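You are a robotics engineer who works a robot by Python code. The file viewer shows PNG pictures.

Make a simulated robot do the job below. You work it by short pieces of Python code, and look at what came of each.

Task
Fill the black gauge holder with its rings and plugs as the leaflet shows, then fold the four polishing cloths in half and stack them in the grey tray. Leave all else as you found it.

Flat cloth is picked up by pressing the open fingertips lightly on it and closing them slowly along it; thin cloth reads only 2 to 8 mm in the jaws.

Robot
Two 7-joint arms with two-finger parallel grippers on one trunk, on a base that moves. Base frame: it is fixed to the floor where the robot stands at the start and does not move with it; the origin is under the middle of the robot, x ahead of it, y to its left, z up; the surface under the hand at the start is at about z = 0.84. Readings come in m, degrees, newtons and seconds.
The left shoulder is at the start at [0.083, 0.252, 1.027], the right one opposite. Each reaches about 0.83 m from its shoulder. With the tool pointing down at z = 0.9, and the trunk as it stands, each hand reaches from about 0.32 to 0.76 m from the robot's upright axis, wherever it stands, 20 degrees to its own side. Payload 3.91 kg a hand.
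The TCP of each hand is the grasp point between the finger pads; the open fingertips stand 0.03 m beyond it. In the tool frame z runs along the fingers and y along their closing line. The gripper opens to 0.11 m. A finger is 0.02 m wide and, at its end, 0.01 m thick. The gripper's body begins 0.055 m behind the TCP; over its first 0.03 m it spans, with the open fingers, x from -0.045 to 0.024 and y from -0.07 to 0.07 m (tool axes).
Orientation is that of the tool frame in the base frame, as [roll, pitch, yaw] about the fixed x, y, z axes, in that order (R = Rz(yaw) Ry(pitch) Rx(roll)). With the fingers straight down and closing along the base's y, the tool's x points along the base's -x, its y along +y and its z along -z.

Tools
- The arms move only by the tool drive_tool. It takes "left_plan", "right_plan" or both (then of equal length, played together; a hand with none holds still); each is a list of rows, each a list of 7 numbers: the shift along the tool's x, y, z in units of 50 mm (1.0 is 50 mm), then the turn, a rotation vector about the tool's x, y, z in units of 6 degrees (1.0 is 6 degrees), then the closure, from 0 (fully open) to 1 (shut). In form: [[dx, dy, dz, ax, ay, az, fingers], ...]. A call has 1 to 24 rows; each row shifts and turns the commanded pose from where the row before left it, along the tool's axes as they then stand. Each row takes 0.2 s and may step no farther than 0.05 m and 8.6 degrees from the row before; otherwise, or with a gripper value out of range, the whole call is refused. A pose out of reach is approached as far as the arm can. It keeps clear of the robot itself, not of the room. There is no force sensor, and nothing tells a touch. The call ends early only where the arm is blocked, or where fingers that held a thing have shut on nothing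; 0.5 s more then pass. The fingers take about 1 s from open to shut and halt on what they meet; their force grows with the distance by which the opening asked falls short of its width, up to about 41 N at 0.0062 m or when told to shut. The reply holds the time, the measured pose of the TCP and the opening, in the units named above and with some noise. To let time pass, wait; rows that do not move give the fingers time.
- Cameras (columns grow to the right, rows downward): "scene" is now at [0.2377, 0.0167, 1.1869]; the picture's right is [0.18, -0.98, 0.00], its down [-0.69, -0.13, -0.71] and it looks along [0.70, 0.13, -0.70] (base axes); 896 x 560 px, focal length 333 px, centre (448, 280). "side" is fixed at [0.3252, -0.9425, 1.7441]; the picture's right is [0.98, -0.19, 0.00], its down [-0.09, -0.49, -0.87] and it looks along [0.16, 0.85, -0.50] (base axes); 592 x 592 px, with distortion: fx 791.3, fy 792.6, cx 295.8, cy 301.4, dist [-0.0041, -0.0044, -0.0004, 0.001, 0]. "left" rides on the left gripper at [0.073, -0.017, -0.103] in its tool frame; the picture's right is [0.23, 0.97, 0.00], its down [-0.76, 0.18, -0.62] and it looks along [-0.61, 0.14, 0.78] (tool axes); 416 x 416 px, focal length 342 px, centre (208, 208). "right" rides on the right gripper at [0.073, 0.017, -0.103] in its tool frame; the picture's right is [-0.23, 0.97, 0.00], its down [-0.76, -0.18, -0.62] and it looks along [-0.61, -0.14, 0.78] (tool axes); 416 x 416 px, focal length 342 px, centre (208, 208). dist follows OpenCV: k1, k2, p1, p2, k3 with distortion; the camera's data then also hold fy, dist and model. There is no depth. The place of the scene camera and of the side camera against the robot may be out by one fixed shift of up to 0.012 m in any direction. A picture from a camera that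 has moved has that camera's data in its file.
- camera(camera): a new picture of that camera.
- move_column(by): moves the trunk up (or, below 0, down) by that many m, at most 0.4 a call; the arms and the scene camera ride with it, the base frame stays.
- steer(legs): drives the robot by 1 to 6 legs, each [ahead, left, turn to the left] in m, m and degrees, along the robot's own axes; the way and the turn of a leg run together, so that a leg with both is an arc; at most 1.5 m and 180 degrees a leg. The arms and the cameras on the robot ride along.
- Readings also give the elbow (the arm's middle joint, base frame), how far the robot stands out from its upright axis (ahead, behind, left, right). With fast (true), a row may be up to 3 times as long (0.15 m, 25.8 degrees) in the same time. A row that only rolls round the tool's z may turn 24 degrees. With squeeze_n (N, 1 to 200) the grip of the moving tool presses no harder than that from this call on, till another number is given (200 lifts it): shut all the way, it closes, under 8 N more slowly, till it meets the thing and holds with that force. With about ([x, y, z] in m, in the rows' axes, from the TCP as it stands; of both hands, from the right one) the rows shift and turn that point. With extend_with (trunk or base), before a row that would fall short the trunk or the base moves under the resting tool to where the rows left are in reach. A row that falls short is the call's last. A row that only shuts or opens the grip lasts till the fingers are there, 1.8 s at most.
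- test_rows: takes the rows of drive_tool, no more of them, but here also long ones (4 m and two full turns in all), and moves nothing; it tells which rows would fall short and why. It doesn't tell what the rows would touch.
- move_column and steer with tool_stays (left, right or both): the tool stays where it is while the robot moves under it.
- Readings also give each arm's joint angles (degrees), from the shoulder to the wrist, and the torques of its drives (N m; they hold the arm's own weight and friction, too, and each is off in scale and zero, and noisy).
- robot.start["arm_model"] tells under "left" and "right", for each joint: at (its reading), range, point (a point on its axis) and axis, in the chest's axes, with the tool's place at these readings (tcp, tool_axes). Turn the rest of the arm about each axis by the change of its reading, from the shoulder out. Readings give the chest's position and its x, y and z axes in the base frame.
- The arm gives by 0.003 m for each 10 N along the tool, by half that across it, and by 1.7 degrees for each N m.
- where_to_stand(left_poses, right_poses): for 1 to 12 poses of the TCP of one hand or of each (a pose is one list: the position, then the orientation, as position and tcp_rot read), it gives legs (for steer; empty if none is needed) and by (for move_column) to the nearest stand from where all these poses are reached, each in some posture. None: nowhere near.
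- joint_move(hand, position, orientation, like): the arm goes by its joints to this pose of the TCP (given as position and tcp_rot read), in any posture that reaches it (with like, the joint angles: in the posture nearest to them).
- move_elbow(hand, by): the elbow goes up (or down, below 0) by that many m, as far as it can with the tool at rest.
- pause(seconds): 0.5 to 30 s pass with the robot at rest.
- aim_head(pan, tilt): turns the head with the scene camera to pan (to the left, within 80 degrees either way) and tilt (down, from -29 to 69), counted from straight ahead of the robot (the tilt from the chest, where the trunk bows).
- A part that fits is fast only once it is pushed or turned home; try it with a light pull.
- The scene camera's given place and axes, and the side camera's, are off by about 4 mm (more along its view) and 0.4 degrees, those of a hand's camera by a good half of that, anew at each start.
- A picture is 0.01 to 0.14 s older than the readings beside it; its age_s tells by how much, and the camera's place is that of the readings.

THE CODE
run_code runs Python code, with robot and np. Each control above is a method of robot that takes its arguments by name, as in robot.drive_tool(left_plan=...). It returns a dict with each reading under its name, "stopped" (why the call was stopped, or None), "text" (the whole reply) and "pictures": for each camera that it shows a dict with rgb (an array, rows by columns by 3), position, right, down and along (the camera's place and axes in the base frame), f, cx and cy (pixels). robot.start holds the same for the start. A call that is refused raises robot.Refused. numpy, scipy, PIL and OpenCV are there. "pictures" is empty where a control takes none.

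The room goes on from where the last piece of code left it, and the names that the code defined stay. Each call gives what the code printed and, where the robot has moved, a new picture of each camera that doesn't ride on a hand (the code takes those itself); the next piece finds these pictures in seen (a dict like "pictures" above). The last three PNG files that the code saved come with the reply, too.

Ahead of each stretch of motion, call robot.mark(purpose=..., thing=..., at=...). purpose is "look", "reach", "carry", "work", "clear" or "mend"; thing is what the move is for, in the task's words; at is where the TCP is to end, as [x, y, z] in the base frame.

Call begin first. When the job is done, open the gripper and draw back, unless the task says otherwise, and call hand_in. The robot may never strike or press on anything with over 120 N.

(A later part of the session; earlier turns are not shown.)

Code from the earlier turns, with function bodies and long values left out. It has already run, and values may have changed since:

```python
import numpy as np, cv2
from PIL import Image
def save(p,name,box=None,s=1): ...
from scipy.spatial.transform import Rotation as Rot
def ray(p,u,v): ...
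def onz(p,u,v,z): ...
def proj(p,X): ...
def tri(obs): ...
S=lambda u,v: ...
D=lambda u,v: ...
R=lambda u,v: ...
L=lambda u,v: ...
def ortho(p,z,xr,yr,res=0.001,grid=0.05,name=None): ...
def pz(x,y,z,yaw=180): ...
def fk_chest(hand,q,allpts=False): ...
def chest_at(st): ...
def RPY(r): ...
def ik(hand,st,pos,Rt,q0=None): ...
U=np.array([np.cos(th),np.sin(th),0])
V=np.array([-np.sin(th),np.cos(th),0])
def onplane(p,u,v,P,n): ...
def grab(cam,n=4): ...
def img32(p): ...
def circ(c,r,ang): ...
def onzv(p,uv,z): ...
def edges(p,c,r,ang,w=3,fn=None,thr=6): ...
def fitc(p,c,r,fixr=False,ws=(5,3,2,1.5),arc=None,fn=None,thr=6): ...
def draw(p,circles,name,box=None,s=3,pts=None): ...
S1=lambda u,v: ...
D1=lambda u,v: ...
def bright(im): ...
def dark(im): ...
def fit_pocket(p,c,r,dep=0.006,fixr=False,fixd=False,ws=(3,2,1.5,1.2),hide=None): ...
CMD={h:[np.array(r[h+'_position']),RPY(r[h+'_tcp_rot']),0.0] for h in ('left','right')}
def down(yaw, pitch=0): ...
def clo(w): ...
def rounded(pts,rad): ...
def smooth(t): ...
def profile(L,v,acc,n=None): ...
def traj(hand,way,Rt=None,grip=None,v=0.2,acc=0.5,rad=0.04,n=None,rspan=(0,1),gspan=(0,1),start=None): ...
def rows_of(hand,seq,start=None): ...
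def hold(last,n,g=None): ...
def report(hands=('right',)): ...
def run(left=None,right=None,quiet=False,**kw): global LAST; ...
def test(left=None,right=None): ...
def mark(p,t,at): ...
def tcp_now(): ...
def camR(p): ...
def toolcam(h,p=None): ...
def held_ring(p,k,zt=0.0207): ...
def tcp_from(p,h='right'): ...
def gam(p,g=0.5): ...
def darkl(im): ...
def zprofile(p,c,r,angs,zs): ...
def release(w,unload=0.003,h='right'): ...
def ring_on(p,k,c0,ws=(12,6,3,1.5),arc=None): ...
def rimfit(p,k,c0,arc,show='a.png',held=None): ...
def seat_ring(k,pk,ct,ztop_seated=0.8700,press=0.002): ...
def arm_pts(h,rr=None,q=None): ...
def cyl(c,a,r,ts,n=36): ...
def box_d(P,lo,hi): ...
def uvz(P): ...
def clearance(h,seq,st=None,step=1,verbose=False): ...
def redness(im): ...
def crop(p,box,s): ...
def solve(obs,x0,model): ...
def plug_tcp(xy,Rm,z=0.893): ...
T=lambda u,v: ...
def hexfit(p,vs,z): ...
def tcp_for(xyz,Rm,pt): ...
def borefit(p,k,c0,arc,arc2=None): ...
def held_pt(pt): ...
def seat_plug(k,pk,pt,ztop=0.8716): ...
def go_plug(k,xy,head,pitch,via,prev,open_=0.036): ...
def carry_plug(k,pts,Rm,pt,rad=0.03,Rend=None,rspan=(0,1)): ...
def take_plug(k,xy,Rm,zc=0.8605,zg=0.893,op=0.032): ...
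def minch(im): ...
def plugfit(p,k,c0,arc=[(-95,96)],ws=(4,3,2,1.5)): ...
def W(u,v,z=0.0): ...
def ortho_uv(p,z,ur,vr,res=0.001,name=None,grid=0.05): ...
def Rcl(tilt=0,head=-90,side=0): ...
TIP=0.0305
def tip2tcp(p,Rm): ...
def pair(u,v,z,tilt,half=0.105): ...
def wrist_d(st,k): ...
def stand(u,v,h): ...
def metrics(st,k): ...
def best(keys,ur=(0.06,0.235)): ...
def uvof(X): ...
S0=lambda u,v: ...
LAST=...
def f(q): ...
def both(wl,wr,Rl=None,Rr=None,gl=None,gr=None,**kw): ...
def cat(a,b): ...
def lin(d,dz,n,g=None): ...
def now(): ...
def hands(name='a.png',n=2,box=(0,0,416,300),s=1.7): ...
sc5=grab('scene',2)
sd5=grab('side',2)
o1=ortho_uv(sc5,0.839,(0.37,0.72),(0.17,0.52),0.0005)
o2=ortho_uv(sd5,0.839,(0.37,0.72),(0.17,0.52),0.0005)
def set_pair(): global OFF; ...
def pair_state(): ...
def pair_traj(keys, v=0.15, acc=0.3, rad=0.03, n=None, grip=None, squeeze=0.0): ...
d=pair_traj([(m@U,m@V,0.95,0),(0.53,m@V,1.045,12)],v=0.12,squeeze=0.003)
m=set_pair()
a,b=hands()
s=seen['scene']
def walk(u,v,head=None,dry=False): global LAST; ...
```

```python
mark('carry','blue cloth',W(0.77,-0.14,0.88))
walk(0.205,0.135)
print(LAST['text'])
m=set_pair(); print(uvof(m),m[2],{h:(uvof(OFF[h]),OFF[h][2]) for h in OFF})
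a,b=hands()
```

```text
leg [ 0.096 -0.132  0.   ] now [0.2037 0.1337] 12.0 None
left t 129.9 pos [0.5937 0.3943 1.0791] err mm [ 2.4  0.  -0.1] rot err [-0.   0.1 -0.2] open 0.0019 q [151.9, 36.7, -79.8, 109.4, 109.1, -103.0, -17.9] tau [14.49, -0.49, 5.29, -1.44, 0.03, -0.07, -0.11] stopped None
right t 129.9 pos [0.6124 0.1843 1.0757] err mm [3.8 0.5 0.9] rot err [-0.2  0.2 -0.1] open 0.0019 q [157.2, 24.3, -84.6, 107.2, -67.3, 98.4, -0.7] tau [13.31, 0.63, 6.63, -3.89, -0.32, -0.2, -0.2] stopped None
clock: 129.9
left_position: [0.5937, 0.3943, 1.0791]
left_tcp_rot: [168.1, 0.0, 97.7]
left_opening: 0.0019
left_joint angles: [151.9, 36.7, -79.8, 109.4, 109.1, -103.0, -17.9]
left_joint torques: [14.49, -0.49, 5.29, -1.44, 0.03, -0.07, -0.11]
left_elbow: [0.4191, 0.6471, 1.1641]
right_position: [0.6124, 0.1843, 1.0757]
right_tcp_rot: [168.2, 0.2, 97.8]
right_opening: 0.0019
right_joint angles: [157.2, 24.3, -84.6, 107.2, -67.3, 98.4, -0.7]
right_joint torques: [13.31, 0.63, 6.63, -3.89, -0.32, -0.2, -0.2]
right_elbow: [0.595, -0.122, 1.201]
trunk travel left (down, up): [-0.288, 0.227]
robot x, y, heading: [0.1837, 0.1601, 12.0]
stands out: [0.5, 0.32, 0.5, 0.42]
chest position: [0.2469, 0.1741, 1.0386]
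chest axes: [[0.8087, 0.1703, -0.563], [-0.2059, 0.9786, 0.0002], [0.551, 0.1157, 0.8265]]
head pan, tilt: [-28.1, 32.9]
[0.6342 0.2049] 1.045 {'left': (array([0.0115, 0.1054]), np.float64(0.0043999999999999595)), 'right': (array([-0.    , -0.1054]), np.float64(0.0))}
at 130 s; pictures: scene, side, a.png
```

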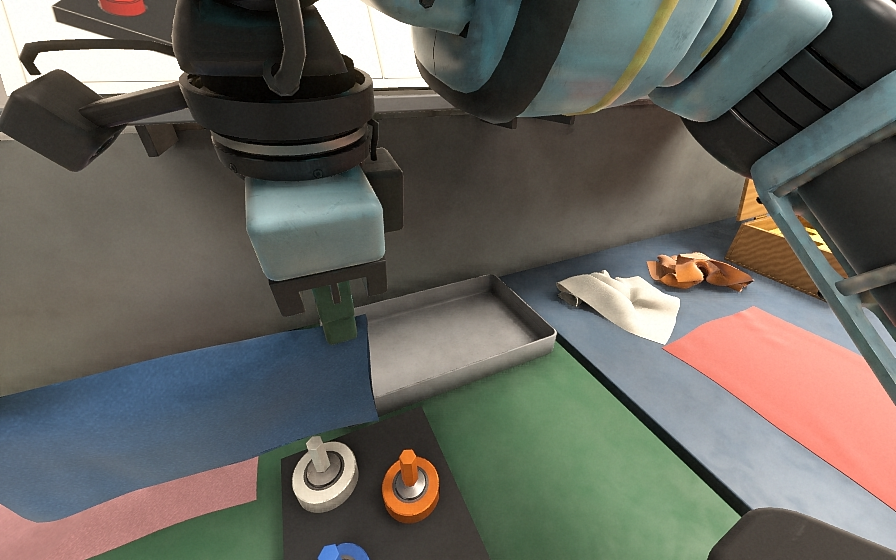

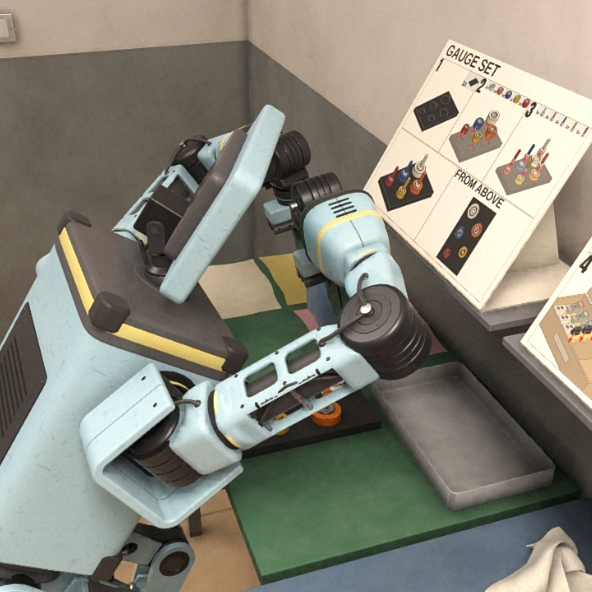

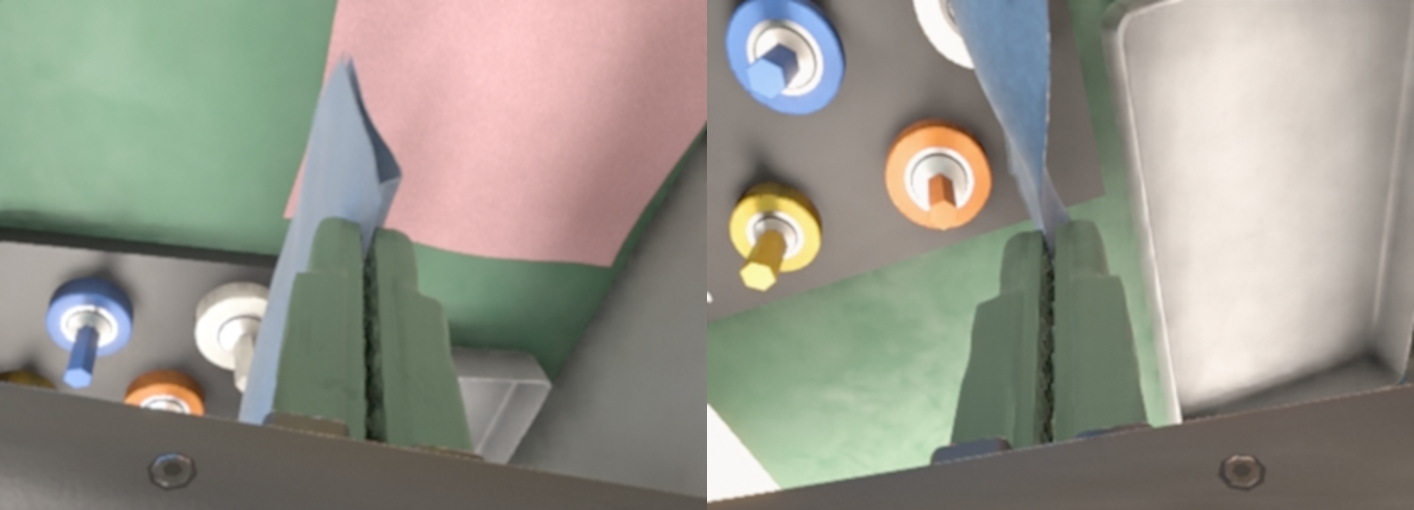

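```python
for q in [(411,25),(440,210),(473,420),(440,3),(690,385)]: print('R rim',uvof(onz(b,q[0]/1.7,q[1]/1.7,0.873)))
for q in [(550,385),(530,354),(510,460)]: print('L rim',uvof(onz(a,q[0]/1.7,q[1]/1.7,0.876)))
s=seen['scene']
for q in [(492,275),(556,334),(385,404)]: print('scene rim',uvof(onz(s,*q,0.872)))
print('floor',[uvof(onz(b,q[0]/1.7,q[1]/1.7,0.841)) for q in [(665,355),(690,100)]])
VC=-0.034
keys=[(0.75,0.11,1.035,45),(0.855,VC,0.992,55),(0.874,VC,0.955,50)]
d=pair_traj(keys,v=0.15,rad=0.03); print(len(d['left']))
lay=[(0.84,VC,0.925,44),(0.80,VC,0.888,36),(0.762,VC,0.855,28)]
dall=pair_traj(keys+lay,v=0.15,rad=0.02); test(**dall)
for h in dall: clearance(h,dall[h],verbose=(h=='left'))
```

```text
R rim [0.7067 0.1167]
R rim [0.7074 0.0188]
R rim [ 0.7088 -0.1591]
R rim [0.7221 0.1221]
R rim [ 0.8915 -0.198 ]
L rim [0.8999 0.1128]
L rim [0.866  0.1441]
L rim [0.9045 0.0187]
scene rim [ 0.8956 -0.1891]
scene rim [ 0.7147 -0.192 ]
scene rim [0.6993 0.0703]
floor [array([ 0.8901, -0.1895]), array([0.8841, 0.024 ])]
16
every row is in reach
0 [0.595 0.391 1.079] [ 152.   37.  -80.  110.  108. -102.  -17.] {'shelf': 25, 'wall': 228, 'table': 248, 'ikerr': 0} [0.42 0.65 1.16]
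1 [0.607 0.383 1.077] [ 152.   35.  -80.  110.  105. -101.  -17.] {'shelf': 18, 'wall': 222, 'table': 249, 'ikerr': 0} [0.43 0.64 1.17]
2 [0.625 0.37  1.075] [152.  33. -81. 111.  99. -98. -15.] {'shelf': 10, 'wall': 213, 'table': 251, 'ikerr': 0} [0.43 0.63 1.17]
3 [0.645 0.356 1.072] [152.  31. -83. 111.  92. -95. -13.] {'shelf': 7, 'wall': 204, 'table': 247, 'ikerr': 0} [0.44 0.62 1.17]
4 [0.665 0.341 1.068] [151.  28. -84. 111.  86. -92. -11.] {'shelf': 7, 'wall': 195, 'table': 235, 'ikerr': 0} [0.45 0.61 1.17]
5 [0.685 0.327 1.065] [151.  26. -86. 111.  79. -90.  -9.] {'shelf': 8, 'wall': 186, 'table': 222, 'ikerr': 0} [0.46 0.6  1.17]
6 [0.705 0.312 1.06 ] [150.  23. -88. 110.  72. -88.  -7.] {'shelf': 3, 'wall': 176, 'table': 209, 'ikerr': 0} [0.47 0.58 1.17]
7 [0.724 0.292 1.053] [149.  19. -90. 106.  68. -86.  -6.] {'shelf': -5, 'wall': 163, 'table': 198, 'ikerr': 0} [0.48 0.56 1.16]
8 [0.743 0.271 1.045] [148.  15. -91. 102.  65. -85.  -5.] {'shelf': -5, 'wall': 150, 'table': 188, 'ikerr': 0} [0.5  0.54 1.16]
9 [0.763 0.251 1.038] [147.  11. -92.  97.  63. -83.  -5.] {'shelf': -1, 'wall': 136, 'table': 178, 'ikerr': 0} [0.51 0.52 1.15]
10 [0.782 0.23  1.03 ] [146.   6. -94.  92.  60. -81.  -5.] {'shelf': 8, 'wall': 123, 'table': 168, 'ikerr': 0} [0.52 0.5  1.15]
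11 [0.801 0.21  1.023] [144.   2. -95.  86.  58. -79.  -5.] {'shelf': 8, 'wall': 109, 'table': 158, 'ikerr': 0} [0.52 0.47 1.14]
12 [0.82  0.19  1.013] [143.  -3. -96.  80.  56. -77.  -5.] {'shelf': 3, 'wall': 94, 'table': 147, 'ikerr': 0} [0.53 0.45 1.13]
13 [0.837 0.187 0.992] [140.  -5. -97.  74.  57. -75.  -8.] {'shelf': 2, 'wall': 74, 'table': 129, 'ikerr': 0} [0.53 0.43 1.12]
14 [0.832 0.186 0.968] [139.  -5. -97.  73.  59. -75.  -9.] {'shelf': 10, 'wall': 73, 'table': 112, 'ikerr': 0} [0.54 0.43 1.11]
15 [0.812 0.183 0.951] [138.  -4. -96.  77.  61. -77.  -8.] {'shelf': 20, 'wall': 86, 'table': 101, 'ikerr': 0} [0.54 0.44 1.1 ]
16 [0.793 0.181 0.933] [136.  -4. -96.  79.  64. -79.  -7.] {'shelf': 30, 'wall': 99, 'table': 90, 'ikerr': 0} [0.54 0.44 1.09]
17 [0.775 0.178 0.916] [135.  -3. -96.  81.  66. -80.  -6.] {'shelf': 40, 'wall': 111, 'table': 79, 'ikerr': 0} [0.54 0.44 1.09]
18 [0.757 0.176 0.9  ] [134.  -3. -95.  83.  69. -82.  -5.] {'shelf': 50, 'wall': 123, 'table': 70, 'ikerr': 0} [0.54 0.45 1.08]
19 [0.746 0.174 0.89 ] [133.  -3. -95.  84.  70. -82.  -5.] {'shelf': 56, 'wall': 130, 'table': 64, 'ikerr': 0} [0.54 0.45 1.07]
20 [0.742 0.174 0.886] [133.  -2. -95.  85.  71. -82.  -5.] {'shelf': 58, 'wall': 132, 'table': 62, 'ikerr': 0} [0.54 0.45 1.07]
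left {'shelf': (-0.005, 7), 'wall': (0.0728, 14), 'table': (0.0617, 20), 'ikerr': (-0.0, 20)} q end [133.  -2. -95.  85.  71. -82.  -5.]
right {'shelf': (-0.005, 8), 'wall': (0.0842, 14), 'table': (0.0573, 20), 'ikerr': (-0.0, 20)} q end [ 141.   66. -106.  124. -110.   73.  -25.]
at 131 s; pictures: scene, side
```

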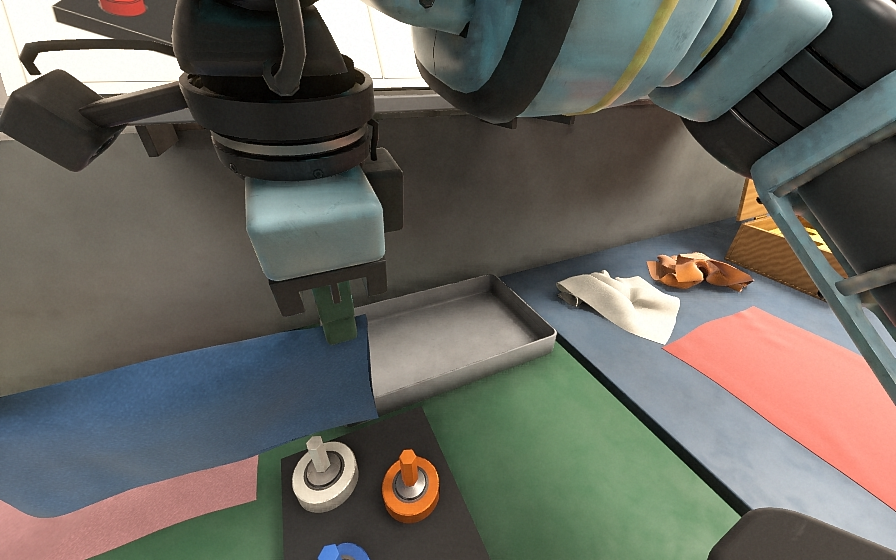

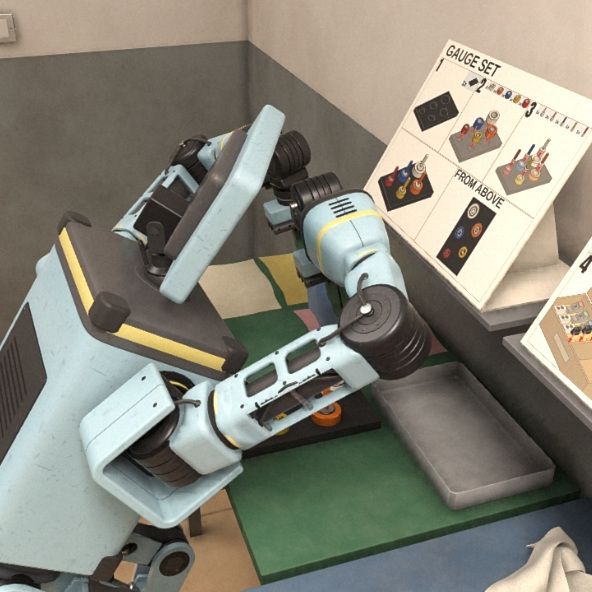

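```python
keys=[(0.69,0.15,1.035,50),(0.755,0.07,0.998,66),(0.858,VC,0.988,68),(0.872,VC,0.955,61)]
lay=[(0.838,VC,0.925,50),(0.798,VC,0.888,38),(0.760,VC,0.855,28)]
dall=pair_traj(keys+lay,v=0.15,rad=0.02); test(**dall)
for h in dall: clearance(h,dall[h],verbose=True)
```

```text
every row is in reach
0 [0.593 0.392 1.079] [ 152.   37.  -80.  111.  108. -102.  -17.] {'shelf': 27, 'wall': 230, 'table': 248, 'ikerr': 0} [0.42 0.65 1.16]
1 [0.598 0.387 1.077] [ 152.   37.  -80.  113.  105. -100.  -16.] {'shelf': 26, 'wall': 232, 'table': 249, 'ikerr': 0} [0.42 0.65 1.17]
2 [0.605 0.378 1.074] [152.  36. -80. 116.  99. -98. -13.] {'shelf': 27, 'wall': 235, 'table': 250, 'ikerr': 0} [0.42 0.65 1.17]
3 [0.615 0.368 1.07 ] [152.  36. -81. 121.  90. -95.  -9.] {'shelf': 31, 'wall': 239, 'table': 238, 'ikerr': 0} [0.42 0.64 1.17]
4 [0.625 0.357 1.065] [152.  34. -83. 124.  81. -93.  -4.] {'shelf': 36, 'wall': 243, 'table': 220, 'ikerr': 0} [0.43 0.64 1.17]
5 [0.637 0.346 1.059] [151.  32. -86. 127.  71. -92.   0.] {'shelf': 39, 'wall': 246, 'table': 202, 'ikerr': 0} [0.44 0.63 1.17]
6 [0.651 0.331 1.05 ] [150.  29. -88. 127.  64. -92.   4.] {'shelf': 40, 'wall': 241, 'table': 186, 'ikerr': 0} [0.45 0.62 1.16]
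7 [0.666 0.316 1.041] [149.  26. -91. 126.  58. -91.   6.] {'shelf': 41, 'wall': 234, 'table': 171, 'ikerr': 0} [0.47 0.6  1.16]
8 [0.682 0.3   1.031] [148.  23. -93. 124.  52. -91.   9.] {'shelf': 45, 'wall': 226, 'table': 156, 'ikerr': 0} [0.48 0.58 1.15]
9 [0.697 0.285 1.022] [146.  19. -96. 122.  46. -91.  11.] {'shelf': 53, 'wall': 218, 'table': 141, 'ikerr': 0} [0.49 0.57 1.15]
10 [0.714 0.269 1.015] [145.  16. -97. 118.  42. -90.  12.] {'shelf': 59, 'wall': 207, 'table': 131, 'ikerr': 0} [0.5  0.55 1.14]
11 [0.734 0.254 1.012] [144.  12. -98. 113.  41. -89.  11.] {'shelf': 52, 'wall': 191, 'table': 128, 'ikerr': 0} [0.51 0.53 1.14]
12 [0.753 0.239 1.01 ] [143.   9. -99. 108.  40. -87.  10.] {'shelf': 46, 'wall': 174, 'table': 125, 'ikerr': 0} [0.52 0.51 1.13]
13 [0.773 0.224 1.009] [143.   6. -99. 102.  39. -85.   9.] {'shelf': 45, 'wall': 157, 'table': 123, 'ikerr': 0} [0.52 0.5  1.13]
14 [0.793 0.209 1.007] [142.   3. -99.  96.  39. -83.   8.] {'shelf': 48, 'wall': 140, 'table': 121, 'ikerr': 0} [0.53 0.48 1.12]
15 [0.812 0.194 1.005] [ 141.   -1. -100.   89.   38.  -80.    6.] {'shelf': 42, 'wall': 123, 'table': 118, 'ikerr': 0} [0.53 0.46 1.12]
16 [0.83  0.186 0.992] [ 139.   -3. -100.   83.   40.  -77.    3.] {'shelf': 38, 'wall': 103, 'table': 109, 'ikerr': 0} [0.54 0.44 1.11]
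17 [0.834 0.186 0.973] [137.  -4. -99.  80.  44. -76.   0.] {'shelf': 37, 'wall': 91, 'table': 98, 'ikerr': 0} [0.54 0.44 1.1 ]
18 [0.821 0.185 0.96 ] [137.  -3. -98.  81.  49. -77.  -2.] {'shelf': 38, 'wall': 95, 'table': 92, 'ikerr': 0} [0.54 0.44 1.09]
19 [0.807 0.183 0.947] [136.  -3. -96.  82.  53. -79.  -3.] {'shelf': 40, 'wall': 101, 'table': 88, 'ikerr': 0} [0.54 0.44 1.09]
20 [0.792 0.181 0.934] [135.  -3. -95.  83.  57. -80.  -4.] {'shelf': 43, 'wall': 108, 'table': 83, 'ikerr': 0} [0.54 0.45 1.09]
21 [0.778 0.179 0.92 ] [134.  -3. -94.  83.  61. -82.  -5.] {'shelf': 47, 'wall': 114, 'table': 77, 'ikerr': 0} [0.54 0.45 1.08]
22 [0.763 0.177 0.907] [133.  -2. -93.  84.  64. -83.  -5.] {'shelf': 52, 'wall': 122, 'table': 71, 'ikerr': 0} [0.54 0.45 1.07]
23 [0.75  0.175 0.895] [131.  -2. -93.  85.  67. -84.  -5.] {'shelf': 57, 'wall': 129, 'table': 66, 'ikerr': 0} [0.54 0.45 1.07]
24 [0.743 0.174 0.889] [131.  -2. -93.  85.  68. -84.  -5.] {'shelf': 60, 'wall': 133, 'table': 63, 'ikerr': 0} [0.54 0.45 1.06]
25 [0.74  0.174 0.886] [131.  -2. -93.  85.  69. -85.  -5.] {'shelf': 61, 'wall': 134, 'table': 62, 'ikerr': 0} [0.54 0.45 1.06]
left {'shelf': (0.026, 1), 'wall': (0.0909, 17), 'table': (0.0617, 25), 'ikerr': (-0.0, 25)} q end [131.  -2. -93.  85.  69. -85.  -5.]
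0 [0.61  0.182 1.074] [158.  25. -85. 109. -68.  98.   1.] {'shelf': 38, 'wall': 242, 'table': 272, 'ikerr': 0} [ 0.6  -0.13  1.2 ]
1 [0.615 0.177 1.073] [158.  26. -85. 112. -72.  97.   1.] {'shelf': 38, 'wall': 243, 'table': 264, 'ikerr': 0} [ 0.59 -0.13  1.2 ]
2 [0.623 0.168 1.07 ] [159.  28. -86. 117. -78.  96.   3.] {'shelf': 40, 'wall': 246, 'table': 251, 'ikerr': 0} [ 0.59 -0.15  1.2 ]
3 [0.632 0.157 1.065] [160.  31. -87. 123. -85.  94.   5.] {'shelf': 43, 'wall': 250, 'table': 234, 'ikerr': 0} [ 0.59 -0.16  1.2 ]
4 [0.643 0.147 1.061] [160.  33. -89. 128. -94.  94.   8.] {'shelf': 48, 'wall': 255, 'table': 215, 'ikerr': 0} [ 0.58 -0.17  1.2 ]
5 [0.654 0.135 1.055] [ 160.   35.  -92.  133. -103.   93.   11.] {'shelf': 52, 'wall': 257, 'table': 197, 'ikerr': 0} [ 0.58 -0.18  1.19]
6 [0.668 0.121 1.046] [ 159.   39.  -95.  136. -111.   93.   11.] {'shelf': 52, 'wall': 253, 'table': 181, 'ikerr': 0} [ 0.58 -0.2   1.18]
7 [0.684 0.105 1.036] [ 157.   42.  -98.  139. -119.   92.   11.] {'shelf': 52, 'wall': 245, 'table': 166, 'ikerr': 0} [ 0.58 -0.22  1.17]
8 [0.699 0.09  1.027] [ 156.   46. -101.  140. -126.   90.   10.] {'shelf': 55, 'wall': 238, 'table': 151, 'ikerr': 0} [ 0.58 -0.24  1.15]
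9 [0.714 0.074 1.017] [ 154.   49. -104.  141. -134.   88.    9.] {'shelf': 61, 'wall': 230, 'table': 137, 'ikerr': 0} [ 0.57 -0.25  1.14]
10 [0.732 0.059 1.01 ] [ 152.   53. -106.  141. -141.   85.    7.] {'shelf': 65, 'wall': 218, 'table': 126, 'ikerr': 0} [ 0.56 -0.27  1.13]
11 [0.751 0.044 1.008] [ 152.   57. -107.  139. -143.   81.    4.] {'shelf': 63, 'wall': 202, 'table': 123, 'ikerr': 0} [ 0.56 -0.29  1.12]
12 [0.771 0.029 1.006] [ 151.   59. -108.  136. -145.   77.    1.] {'shelf': 55, 'wall': 185, 'table': 121, 'ikerr': 0} [ 0.55 -0.3   1.11]
13 [0.79  0.013 1.004] [ 151.   62. -109.  133. -146.   72.   -2.] {'shelf': 51, 'wall': 168, 'table': 118, 'ikerr': 0} [ 0.54 -0.31  1.1 ]
14 [ 0.81  -0.002  1.002] [ 150.   64. -110.  130. -147.   68.   -4.] {'shelf': 52, 'wall': 152, 'table': 116, 'ikerr': 0} [ 0.53 -0.32  1.09]
15 [ 0.83  -0.017  1.   ] [ 150.   65. -111.  126. -147.   64.   -7.] {'shelf': 54, 'wall': 134, 'table': 114, 'ikerr': 0} [ 0.53 -0.32  1.09]
16 [ 0.847 -0.025  0.988] [ 149.   65. -111.  122. -145.   61.   -9.] {'shelf': 64, 'wall': 115, 'table': 105, 'ikerr': 0} [ 0.53 -0.32  1.09]
17 [ 0.851 -0.024  0.969] [ 148.   63. -112.  120. -139.   60.  -12.] {'shelf': 65, 'wall': 102, 'table': 93, 'ikerr': 0} [ 0.54 -0.31  1.09]
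18 [ 0.839 -0.026  0.955] [ 149.   64. -113.  120. -133.   61.  -15.] {'shelf': 65, 'wall': 106, 'table': 88, 'ikerr': 0} [ 0.53 -0.32  1.09]
19 [ 0.824 -0.028  0.943] [ 150.   64. -113.  121. -127.   63.  -17.] {'shelf': 65, 'wall': 112, 'table': 84, 'ikerr': 0} [ 0.53 -0.32  1.09]
20 [ 0.809 -0.03   0.929] [ 150.   64. -113.  122. -122.   65.  -19.] {'shelf': 68, 'wall': 119, 'table': 79, 'ikerr': 0} [ 0.53 -0.32  1.09]
21 [ 0.795 -0.032  0.916] [ 150.   65. -114.  123. -118.   66.  -21.] {'shelf': 72, 'wall': 126, 'table': 73, 'ikerr': 0} [ 0.53 -0.32  1.09]
22 [ 0.78  -0.034  0.902] [ 150.   65. -114.  123. -114.   68.  -22.] {'shelf': 76, 'wall': 133, 'table': 67, 'ikerr': 0} [ 0.53 -0.32  1.09]
23 [ 0.768 -0.036  0.891] [ 150.   65. -115.  124. -111.   69.  -23.] {'shelf': 82, 'wall': 140, 'table': 62, 'ikerr': 0} [ 0.53 -0.32  1.09]
24 [ 0.76  -0.037  0.884] [ 149.   65. -115.  124. -109.   70.  -23.] {'shelf': 85, 'wall': 144, 'table': 58, 'ikerr': 0} [ 0.53 -0.32  1.09]
25 [ 0.758 -0.037  0.882] [ 149.   65. -115.  124. -108.   70.  -23.] {'shelf': 86, 'wall': 146, 'table': 57, 'ikerr': 0} [ 0.53 -0.32  1.09]
right {'shelf': (0.0378, 0), 'wall': (0.1024, 17), 'table': (0.0573, 25), 'ikerr': (-0.0, 25)} q end [ 149.   65. -115.  124. -108.   70.  -23.]
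at 131 s; pictures: scene, side
```

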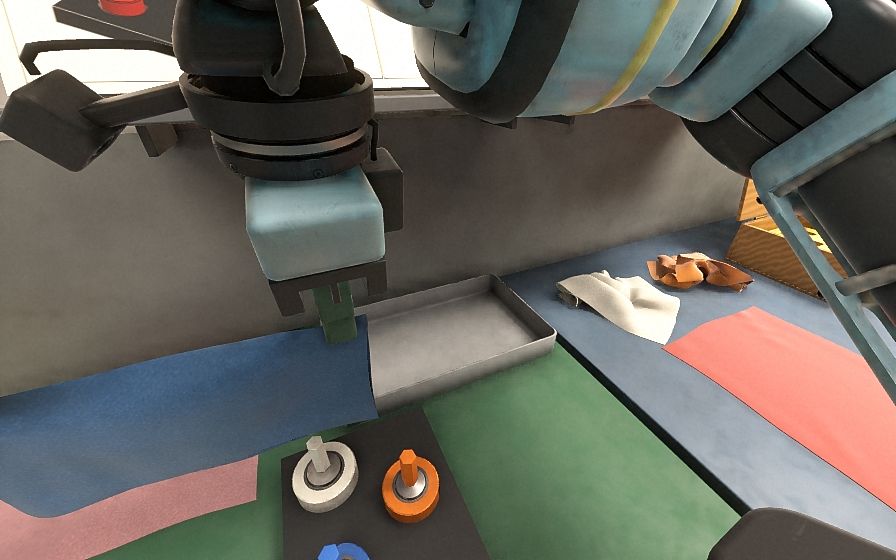

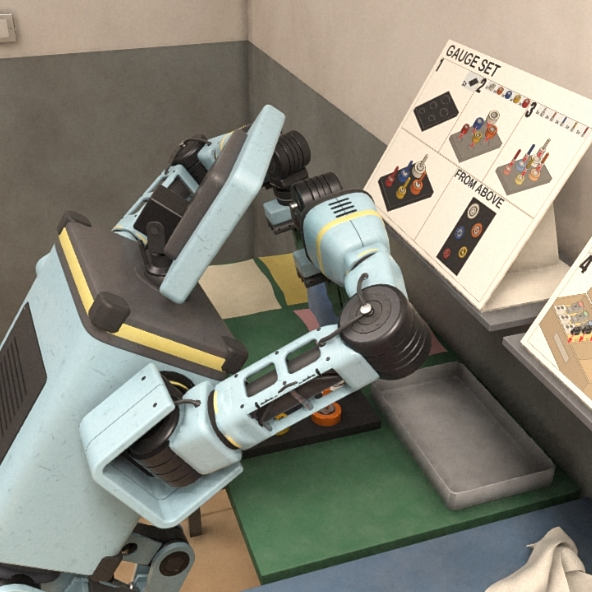

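```python
keys=[(0.695,0.15,1.035,49),(0.765,0.07,0.998,61),(0.856,VC,0.986,65),(0.868,VC,0.955,60)]
d=pair_traj(keys,v=0.15,rad=0.02); test(**d)
for h in d: w=clearance(h,d[h]); assert w['shelf'][0]>0.02
mark('carry','blue cloth',W(0.76,-0.14,0.882)); run(**d)
a,b=hands(box=(0,0,416,300))
```

```text
every row is in reach
left {'shelf': (0.0251, 1), 'wall': (0.089, 18), 'table': (0.0993, 18), 'ikerr': (-0.0, 18)} q end [138.  -4. -99.  80.  44. -75.  -0.]
right {'shelf': (0.0372, 1), 'wall': (0.1004, 18), 'table': (0.0949, 18), 'ikerr': (-0.0, 18)} q end [ 147.   63. -110.  119. -139.   60.  -13.]
left t 134.7 pos [0.8369 0.1863 0.9742] err mm [ 1.4 -0.2 -0.4] rot err [ 0.2  0.  -0.4] open 0.0019 q [138.1, -4.0, -99.7, 79.0, 44.8, -74.5, -0.5] tau [18.13, 3.0, 6.24, -0.38, -0.66, -0.32, -0.18] stopped None
right t 134.7 pos [ 0.8554 -0.0238  0.9719] err mm [2.7 0.1 1.7] rot err [-0.3  0.2  0.1] open 0.0019 q [143.4, 63.4, -105.6, 118.2, -138.4, 61.0, -15.6] tau [13.73, -3.58, 8.54, -2.53, -0.85, -0.22, -0.15] stopped None
at 135 s; pictures: scene, side, a.png
```

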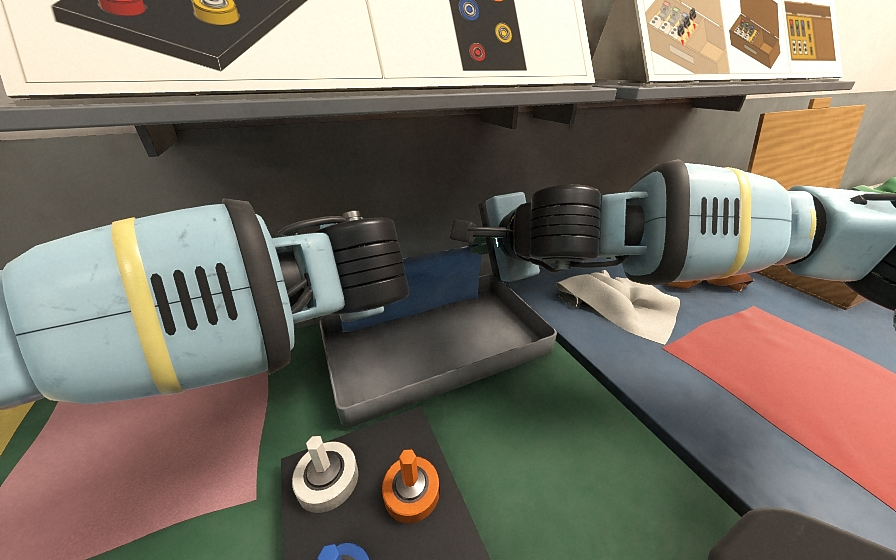

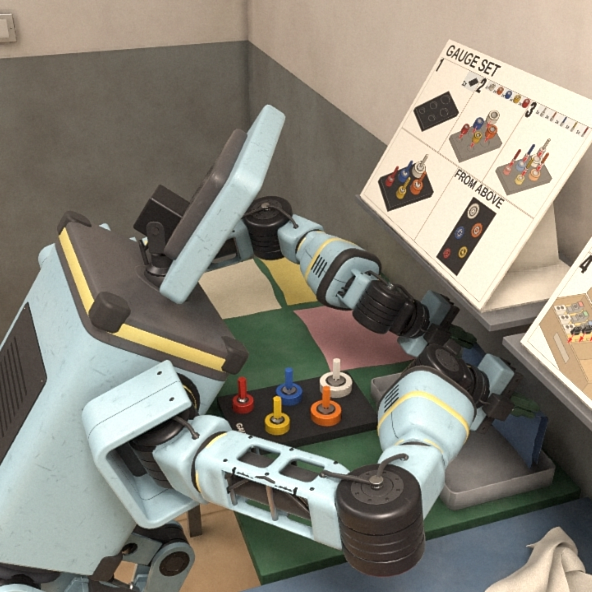

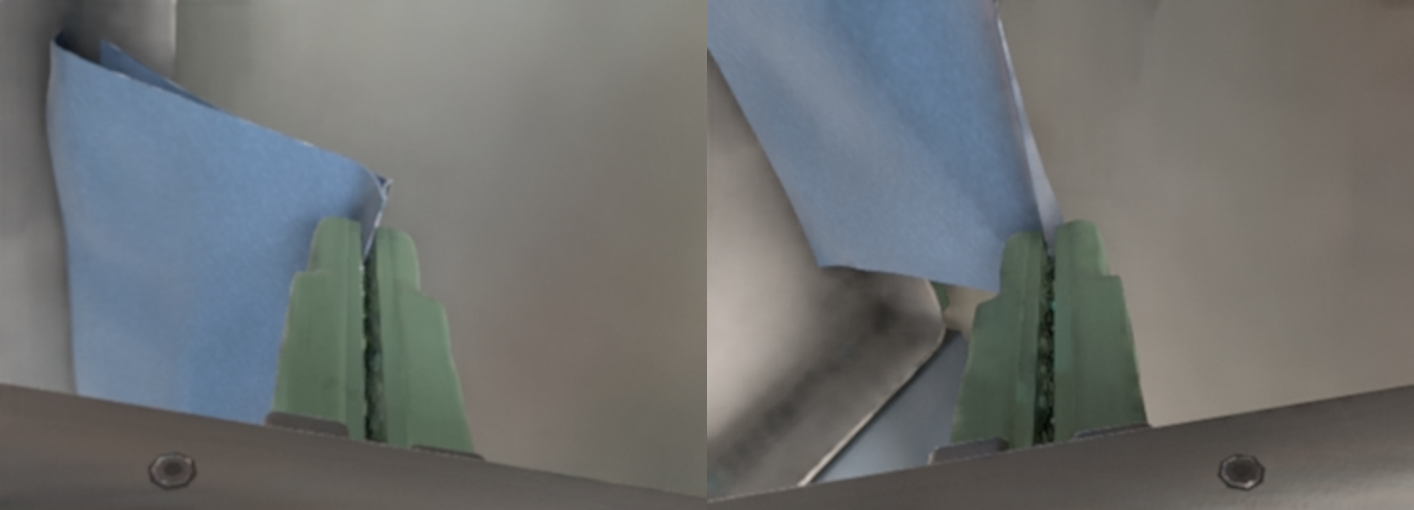

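```python
s=grab('scene',2); sd=grab('side',2)
X,e=tri([(b,113/1.7,265/1.7),(s,478.5,297)]); print('right hem corner',uvof(X),X[2],e)
X=onplane(b,113/1.7,265/1.7,W(0,-0.154),V); print(uvof(X),X[2])
for q in [(52,38),(102,40)]: X=onplane(a,q[0]/1.7,q[1]/1.7,W(0,0.096),V); print('left hem',uvof(X),X[2])
Image.fromarray(np.hstack([crop(s,(320,220,570,400),3.5),crop(sd,(450,340,592,520),3.5)])).save('a.png')
```

```text
right hem corner [ 0.8699 -0.1497] 0.849769970231034 [2.0, 2.0]
[ 0.8722 -0.154 ] 0.8447573881735065
left hem [0.8731 0.096 ] 0.8606610767173173
left hem [0.8862 0.096 ] 0.8645828622792033
at 135 s; pictures: a.png
```

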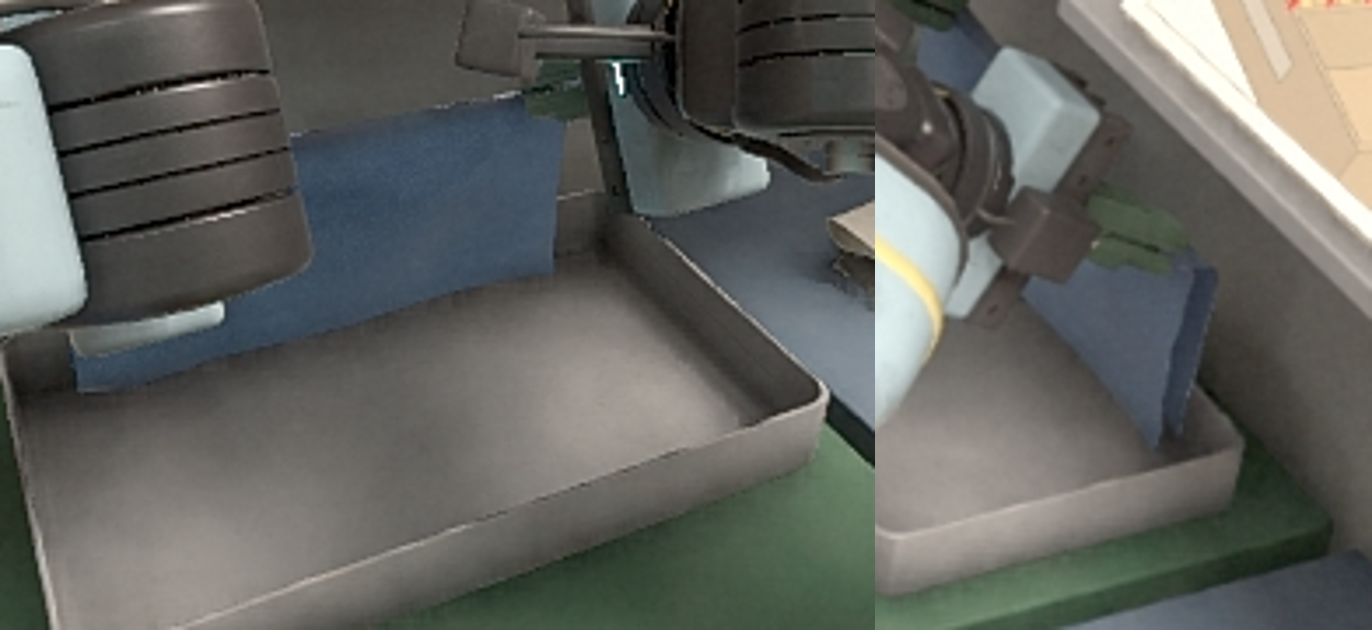

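```python
lay=[(0.860,VC,0.942,57),(0.832,VC,0.921,49),(0.796,VC,0.887,38),(0.759,VC,0.853,28)]
d=pair_traj(lay,v=0.10,acc=0.25,rad=0.015); print(len(d['left'])); test(**d)
run(**d)
a,b=hands(box=(0,0,416,300))
s=grab('scene',2); sd=grab('side',2)
Image.fromarray(np.hstack([crop(s,(320,220,570,420),3.5),crop(sd,(400,330,592,530),3.5)])).save('b.png')
```

```text
11
every row is in reach
left t 137.6 pos [0.7411 0.1727 0.8838] err mm [ 1.7 -0.7 -0.5] rot err [-0.   0.  -0.3] open 0.0019 q [130.9, -2.4, -93.2, 84.4, 69.1, -83.8, -5.7] tau [18.17, 1.97, 6.32, 0.64, -0.32, -0.09, -0.09] stopped None
right t 137.6 pos [ 0.7596 -0.0376  0.8807] err mm [ 2.9 -0.5  0.8] rot err [0.1 0.2 0. ] open 0.0019 q [143.2, 65.9, -107.9, 123.2, -108.9, 72.2, -25.0] tau [12.26, -2.69, 8.15, -1.5, -0.57, -0.22, -0.13] stopped None
at 138 s; pictures: scene, side, a.png, b.png
```

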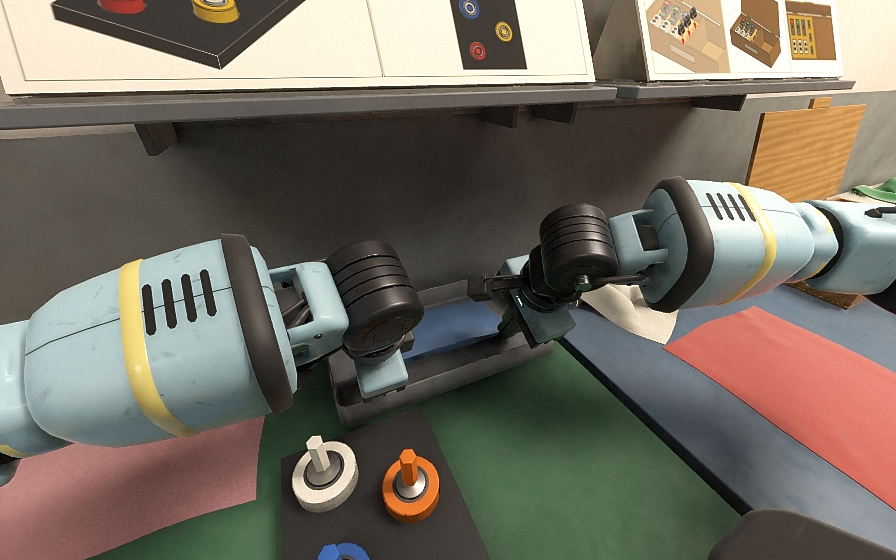

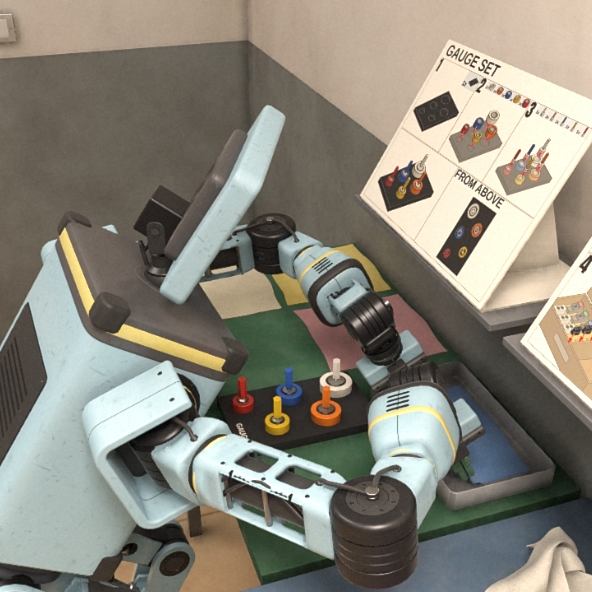

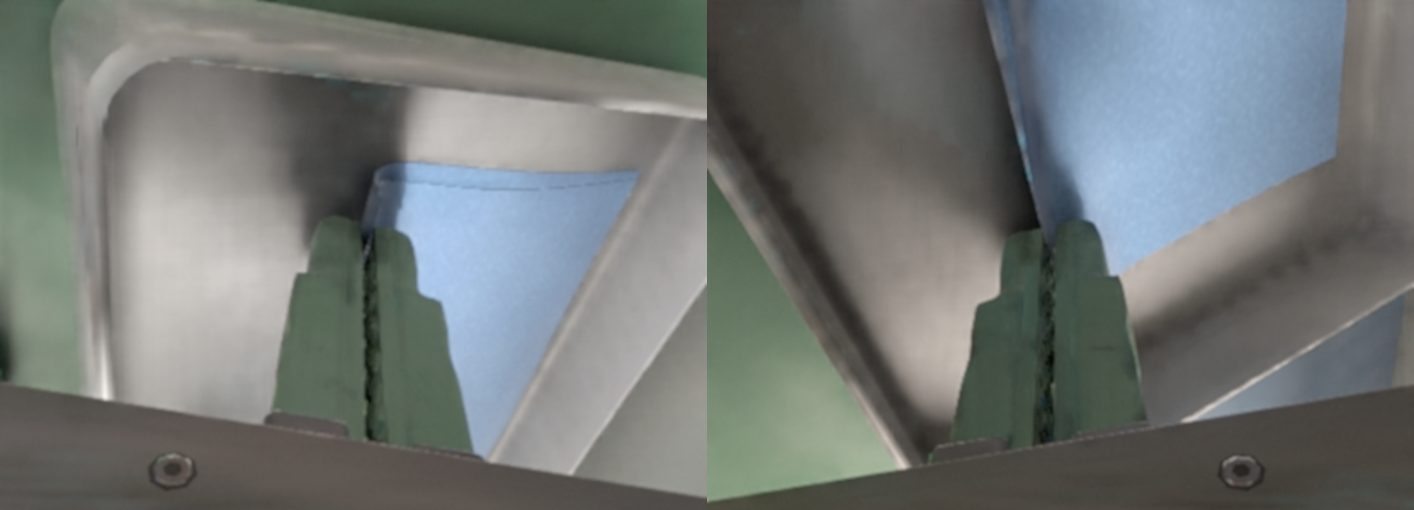

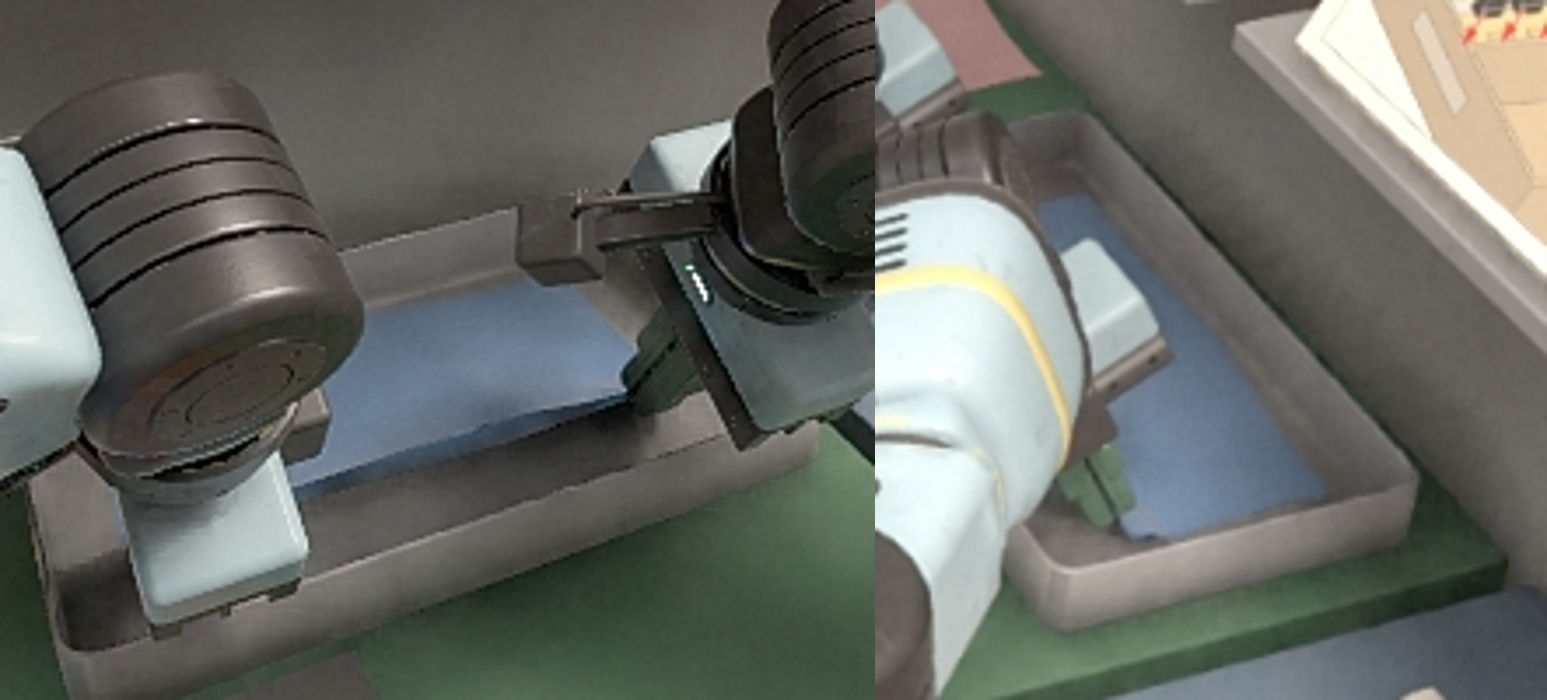

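```python
for q in [(640,171),(560,300),(485,457),(400,163),(400,181)]: print('L',q,uvof(onz(a,q[0]/1.7,q[1]/1.7,0.847)))
for q in [(108,120),(112,400),(170,60),(700,112),(575,470),(705,285)]: print('L rim',q,uvof(onz(a,q[0]/1.7,q[1]/1.7,0.877)))
print('L far floor edge',uvof(onz(a,680/1.7,125/1.7,0.846)),uvof(onz(a,500/1.7,455/1.7,0.846)))
for q in [(630,156),(641,3),(415,275),(280,3)]: print('R',q,uvof(onz(b,q[0]/1.7,q[1]/1.7,0.843)))
for q in [(3,172),(190,466),(490,413),(700,285)]: print('R rim',q,uvof(onz(b,q[0]/1.7,q[1]/1.7,0.873)))
print({h:uvof(np.array(LAST[h+'_position'])+CMD[h][1][:,2]*TIP) for h in CMD})
```

```text
L (640, 171) [0.8859 0.0925]
L (560, 300) [0.8802 0.0389]
L (485, 457) [ 0.8876 -0.0588]
L (400, 163) [0.7854 0.0931]
L (400, 181) [0.787  0.0882]
L rim (108, 120) [0.7098 0.1113]
L rim (112, 400) [0.7088 0.0549]
L rim (170, 60) [0.7184 0.1203]
L rim (700, 112) [0.8491 0.1212]
L rim (575, 470) [ 0.9131 -0.0428]
L rim (705, 285) [0.9119 0.0631]
L far floor edge [0.8954 0.1084] [ 0.9007 -0.0629]
R (630, 156) [ 0.8705 -0.156 ]
R (641, 3) [ 0.8711 -0.1106]
R (415, 275) [ 0.7834 -0.1605]
R (280, 3) [ 0.7642 -0.0819]
R rim (3, 172) [ 0.7015 -0.0883]
R rim (190, 466) [ 0.7023 -0.1599]
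R rim (490, 413) [ 0.7843 -0.1976]
R rim (700, 285) [ 0.8726 -0.1953]
{'left': array([0.772 , 0.0705]), 'right': array([ 0.7618, -0.1403])}
at 138 s; pictures: none, as the robot has not moved
```

```python
mark('clear','blue cloth',W(0.745,-0.14,0.94))
run(**{h:hold(CMD[h],1,clo(0.016)) for h in CMD},quiet=True)
m=set_pair()
d=pair_traj([(0.752,VC,0.92,28),(0.755,0.30,0.925,28),(0.775,0.330,0.905,22)],v=0.2,acc=0.4,rad=0.035,grip=clo(0.05))
for h in d:
    n=len(d[h])
    for i,s_ in enumerate(d[h]): s_[2]=clo(0.016 if i<3 else min(0.05,0.016+(i-2)*0.0085))
test(**d)
for h in d: w=clearance(h,d[h]); assert w['shelf'][0]>0.012
mark('reach','pink cloth',W(0.787,0.225,0.869)); run(**d)
print(LAST['left_elbow'],LAST['right_elbow'])
a,b=hands(box=(0,0,416,300))
s=grab('scene',2); sd=grab('side',2)
Image.fromarray(np.hstack([crop(s,(320,240,570,440),3.5),crop(sd,(370,330,570,530),3.5)])).save('b.png')
```

```text
every row is in reach
left {'shelf': (0.0227, 3), 'wall': (0.1077, 13), 'table': (0.0668, 0), 'ikerr': (-0.0, 13)} q end [134.  50. -88. 103.  81. -83. -41.]
right {'shelf': (-0.0009, 13), 'wall': (0.1192, 13), 'table': (0.0624, 0), 'ikerr': (-0.0, 13)} q end [142.   3. -98.  83. -94.  83.  -6.]
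Traceback (most recent call last):
  File "code83", line 10, in <module>
    for h in d: w=clearance(h,d[h]); assert w['shelf'][0]>0.012
                                            ^^^^^^^^^^^^^^^^^^^
AssertionError
at 138 s; pictures: scene, side
```

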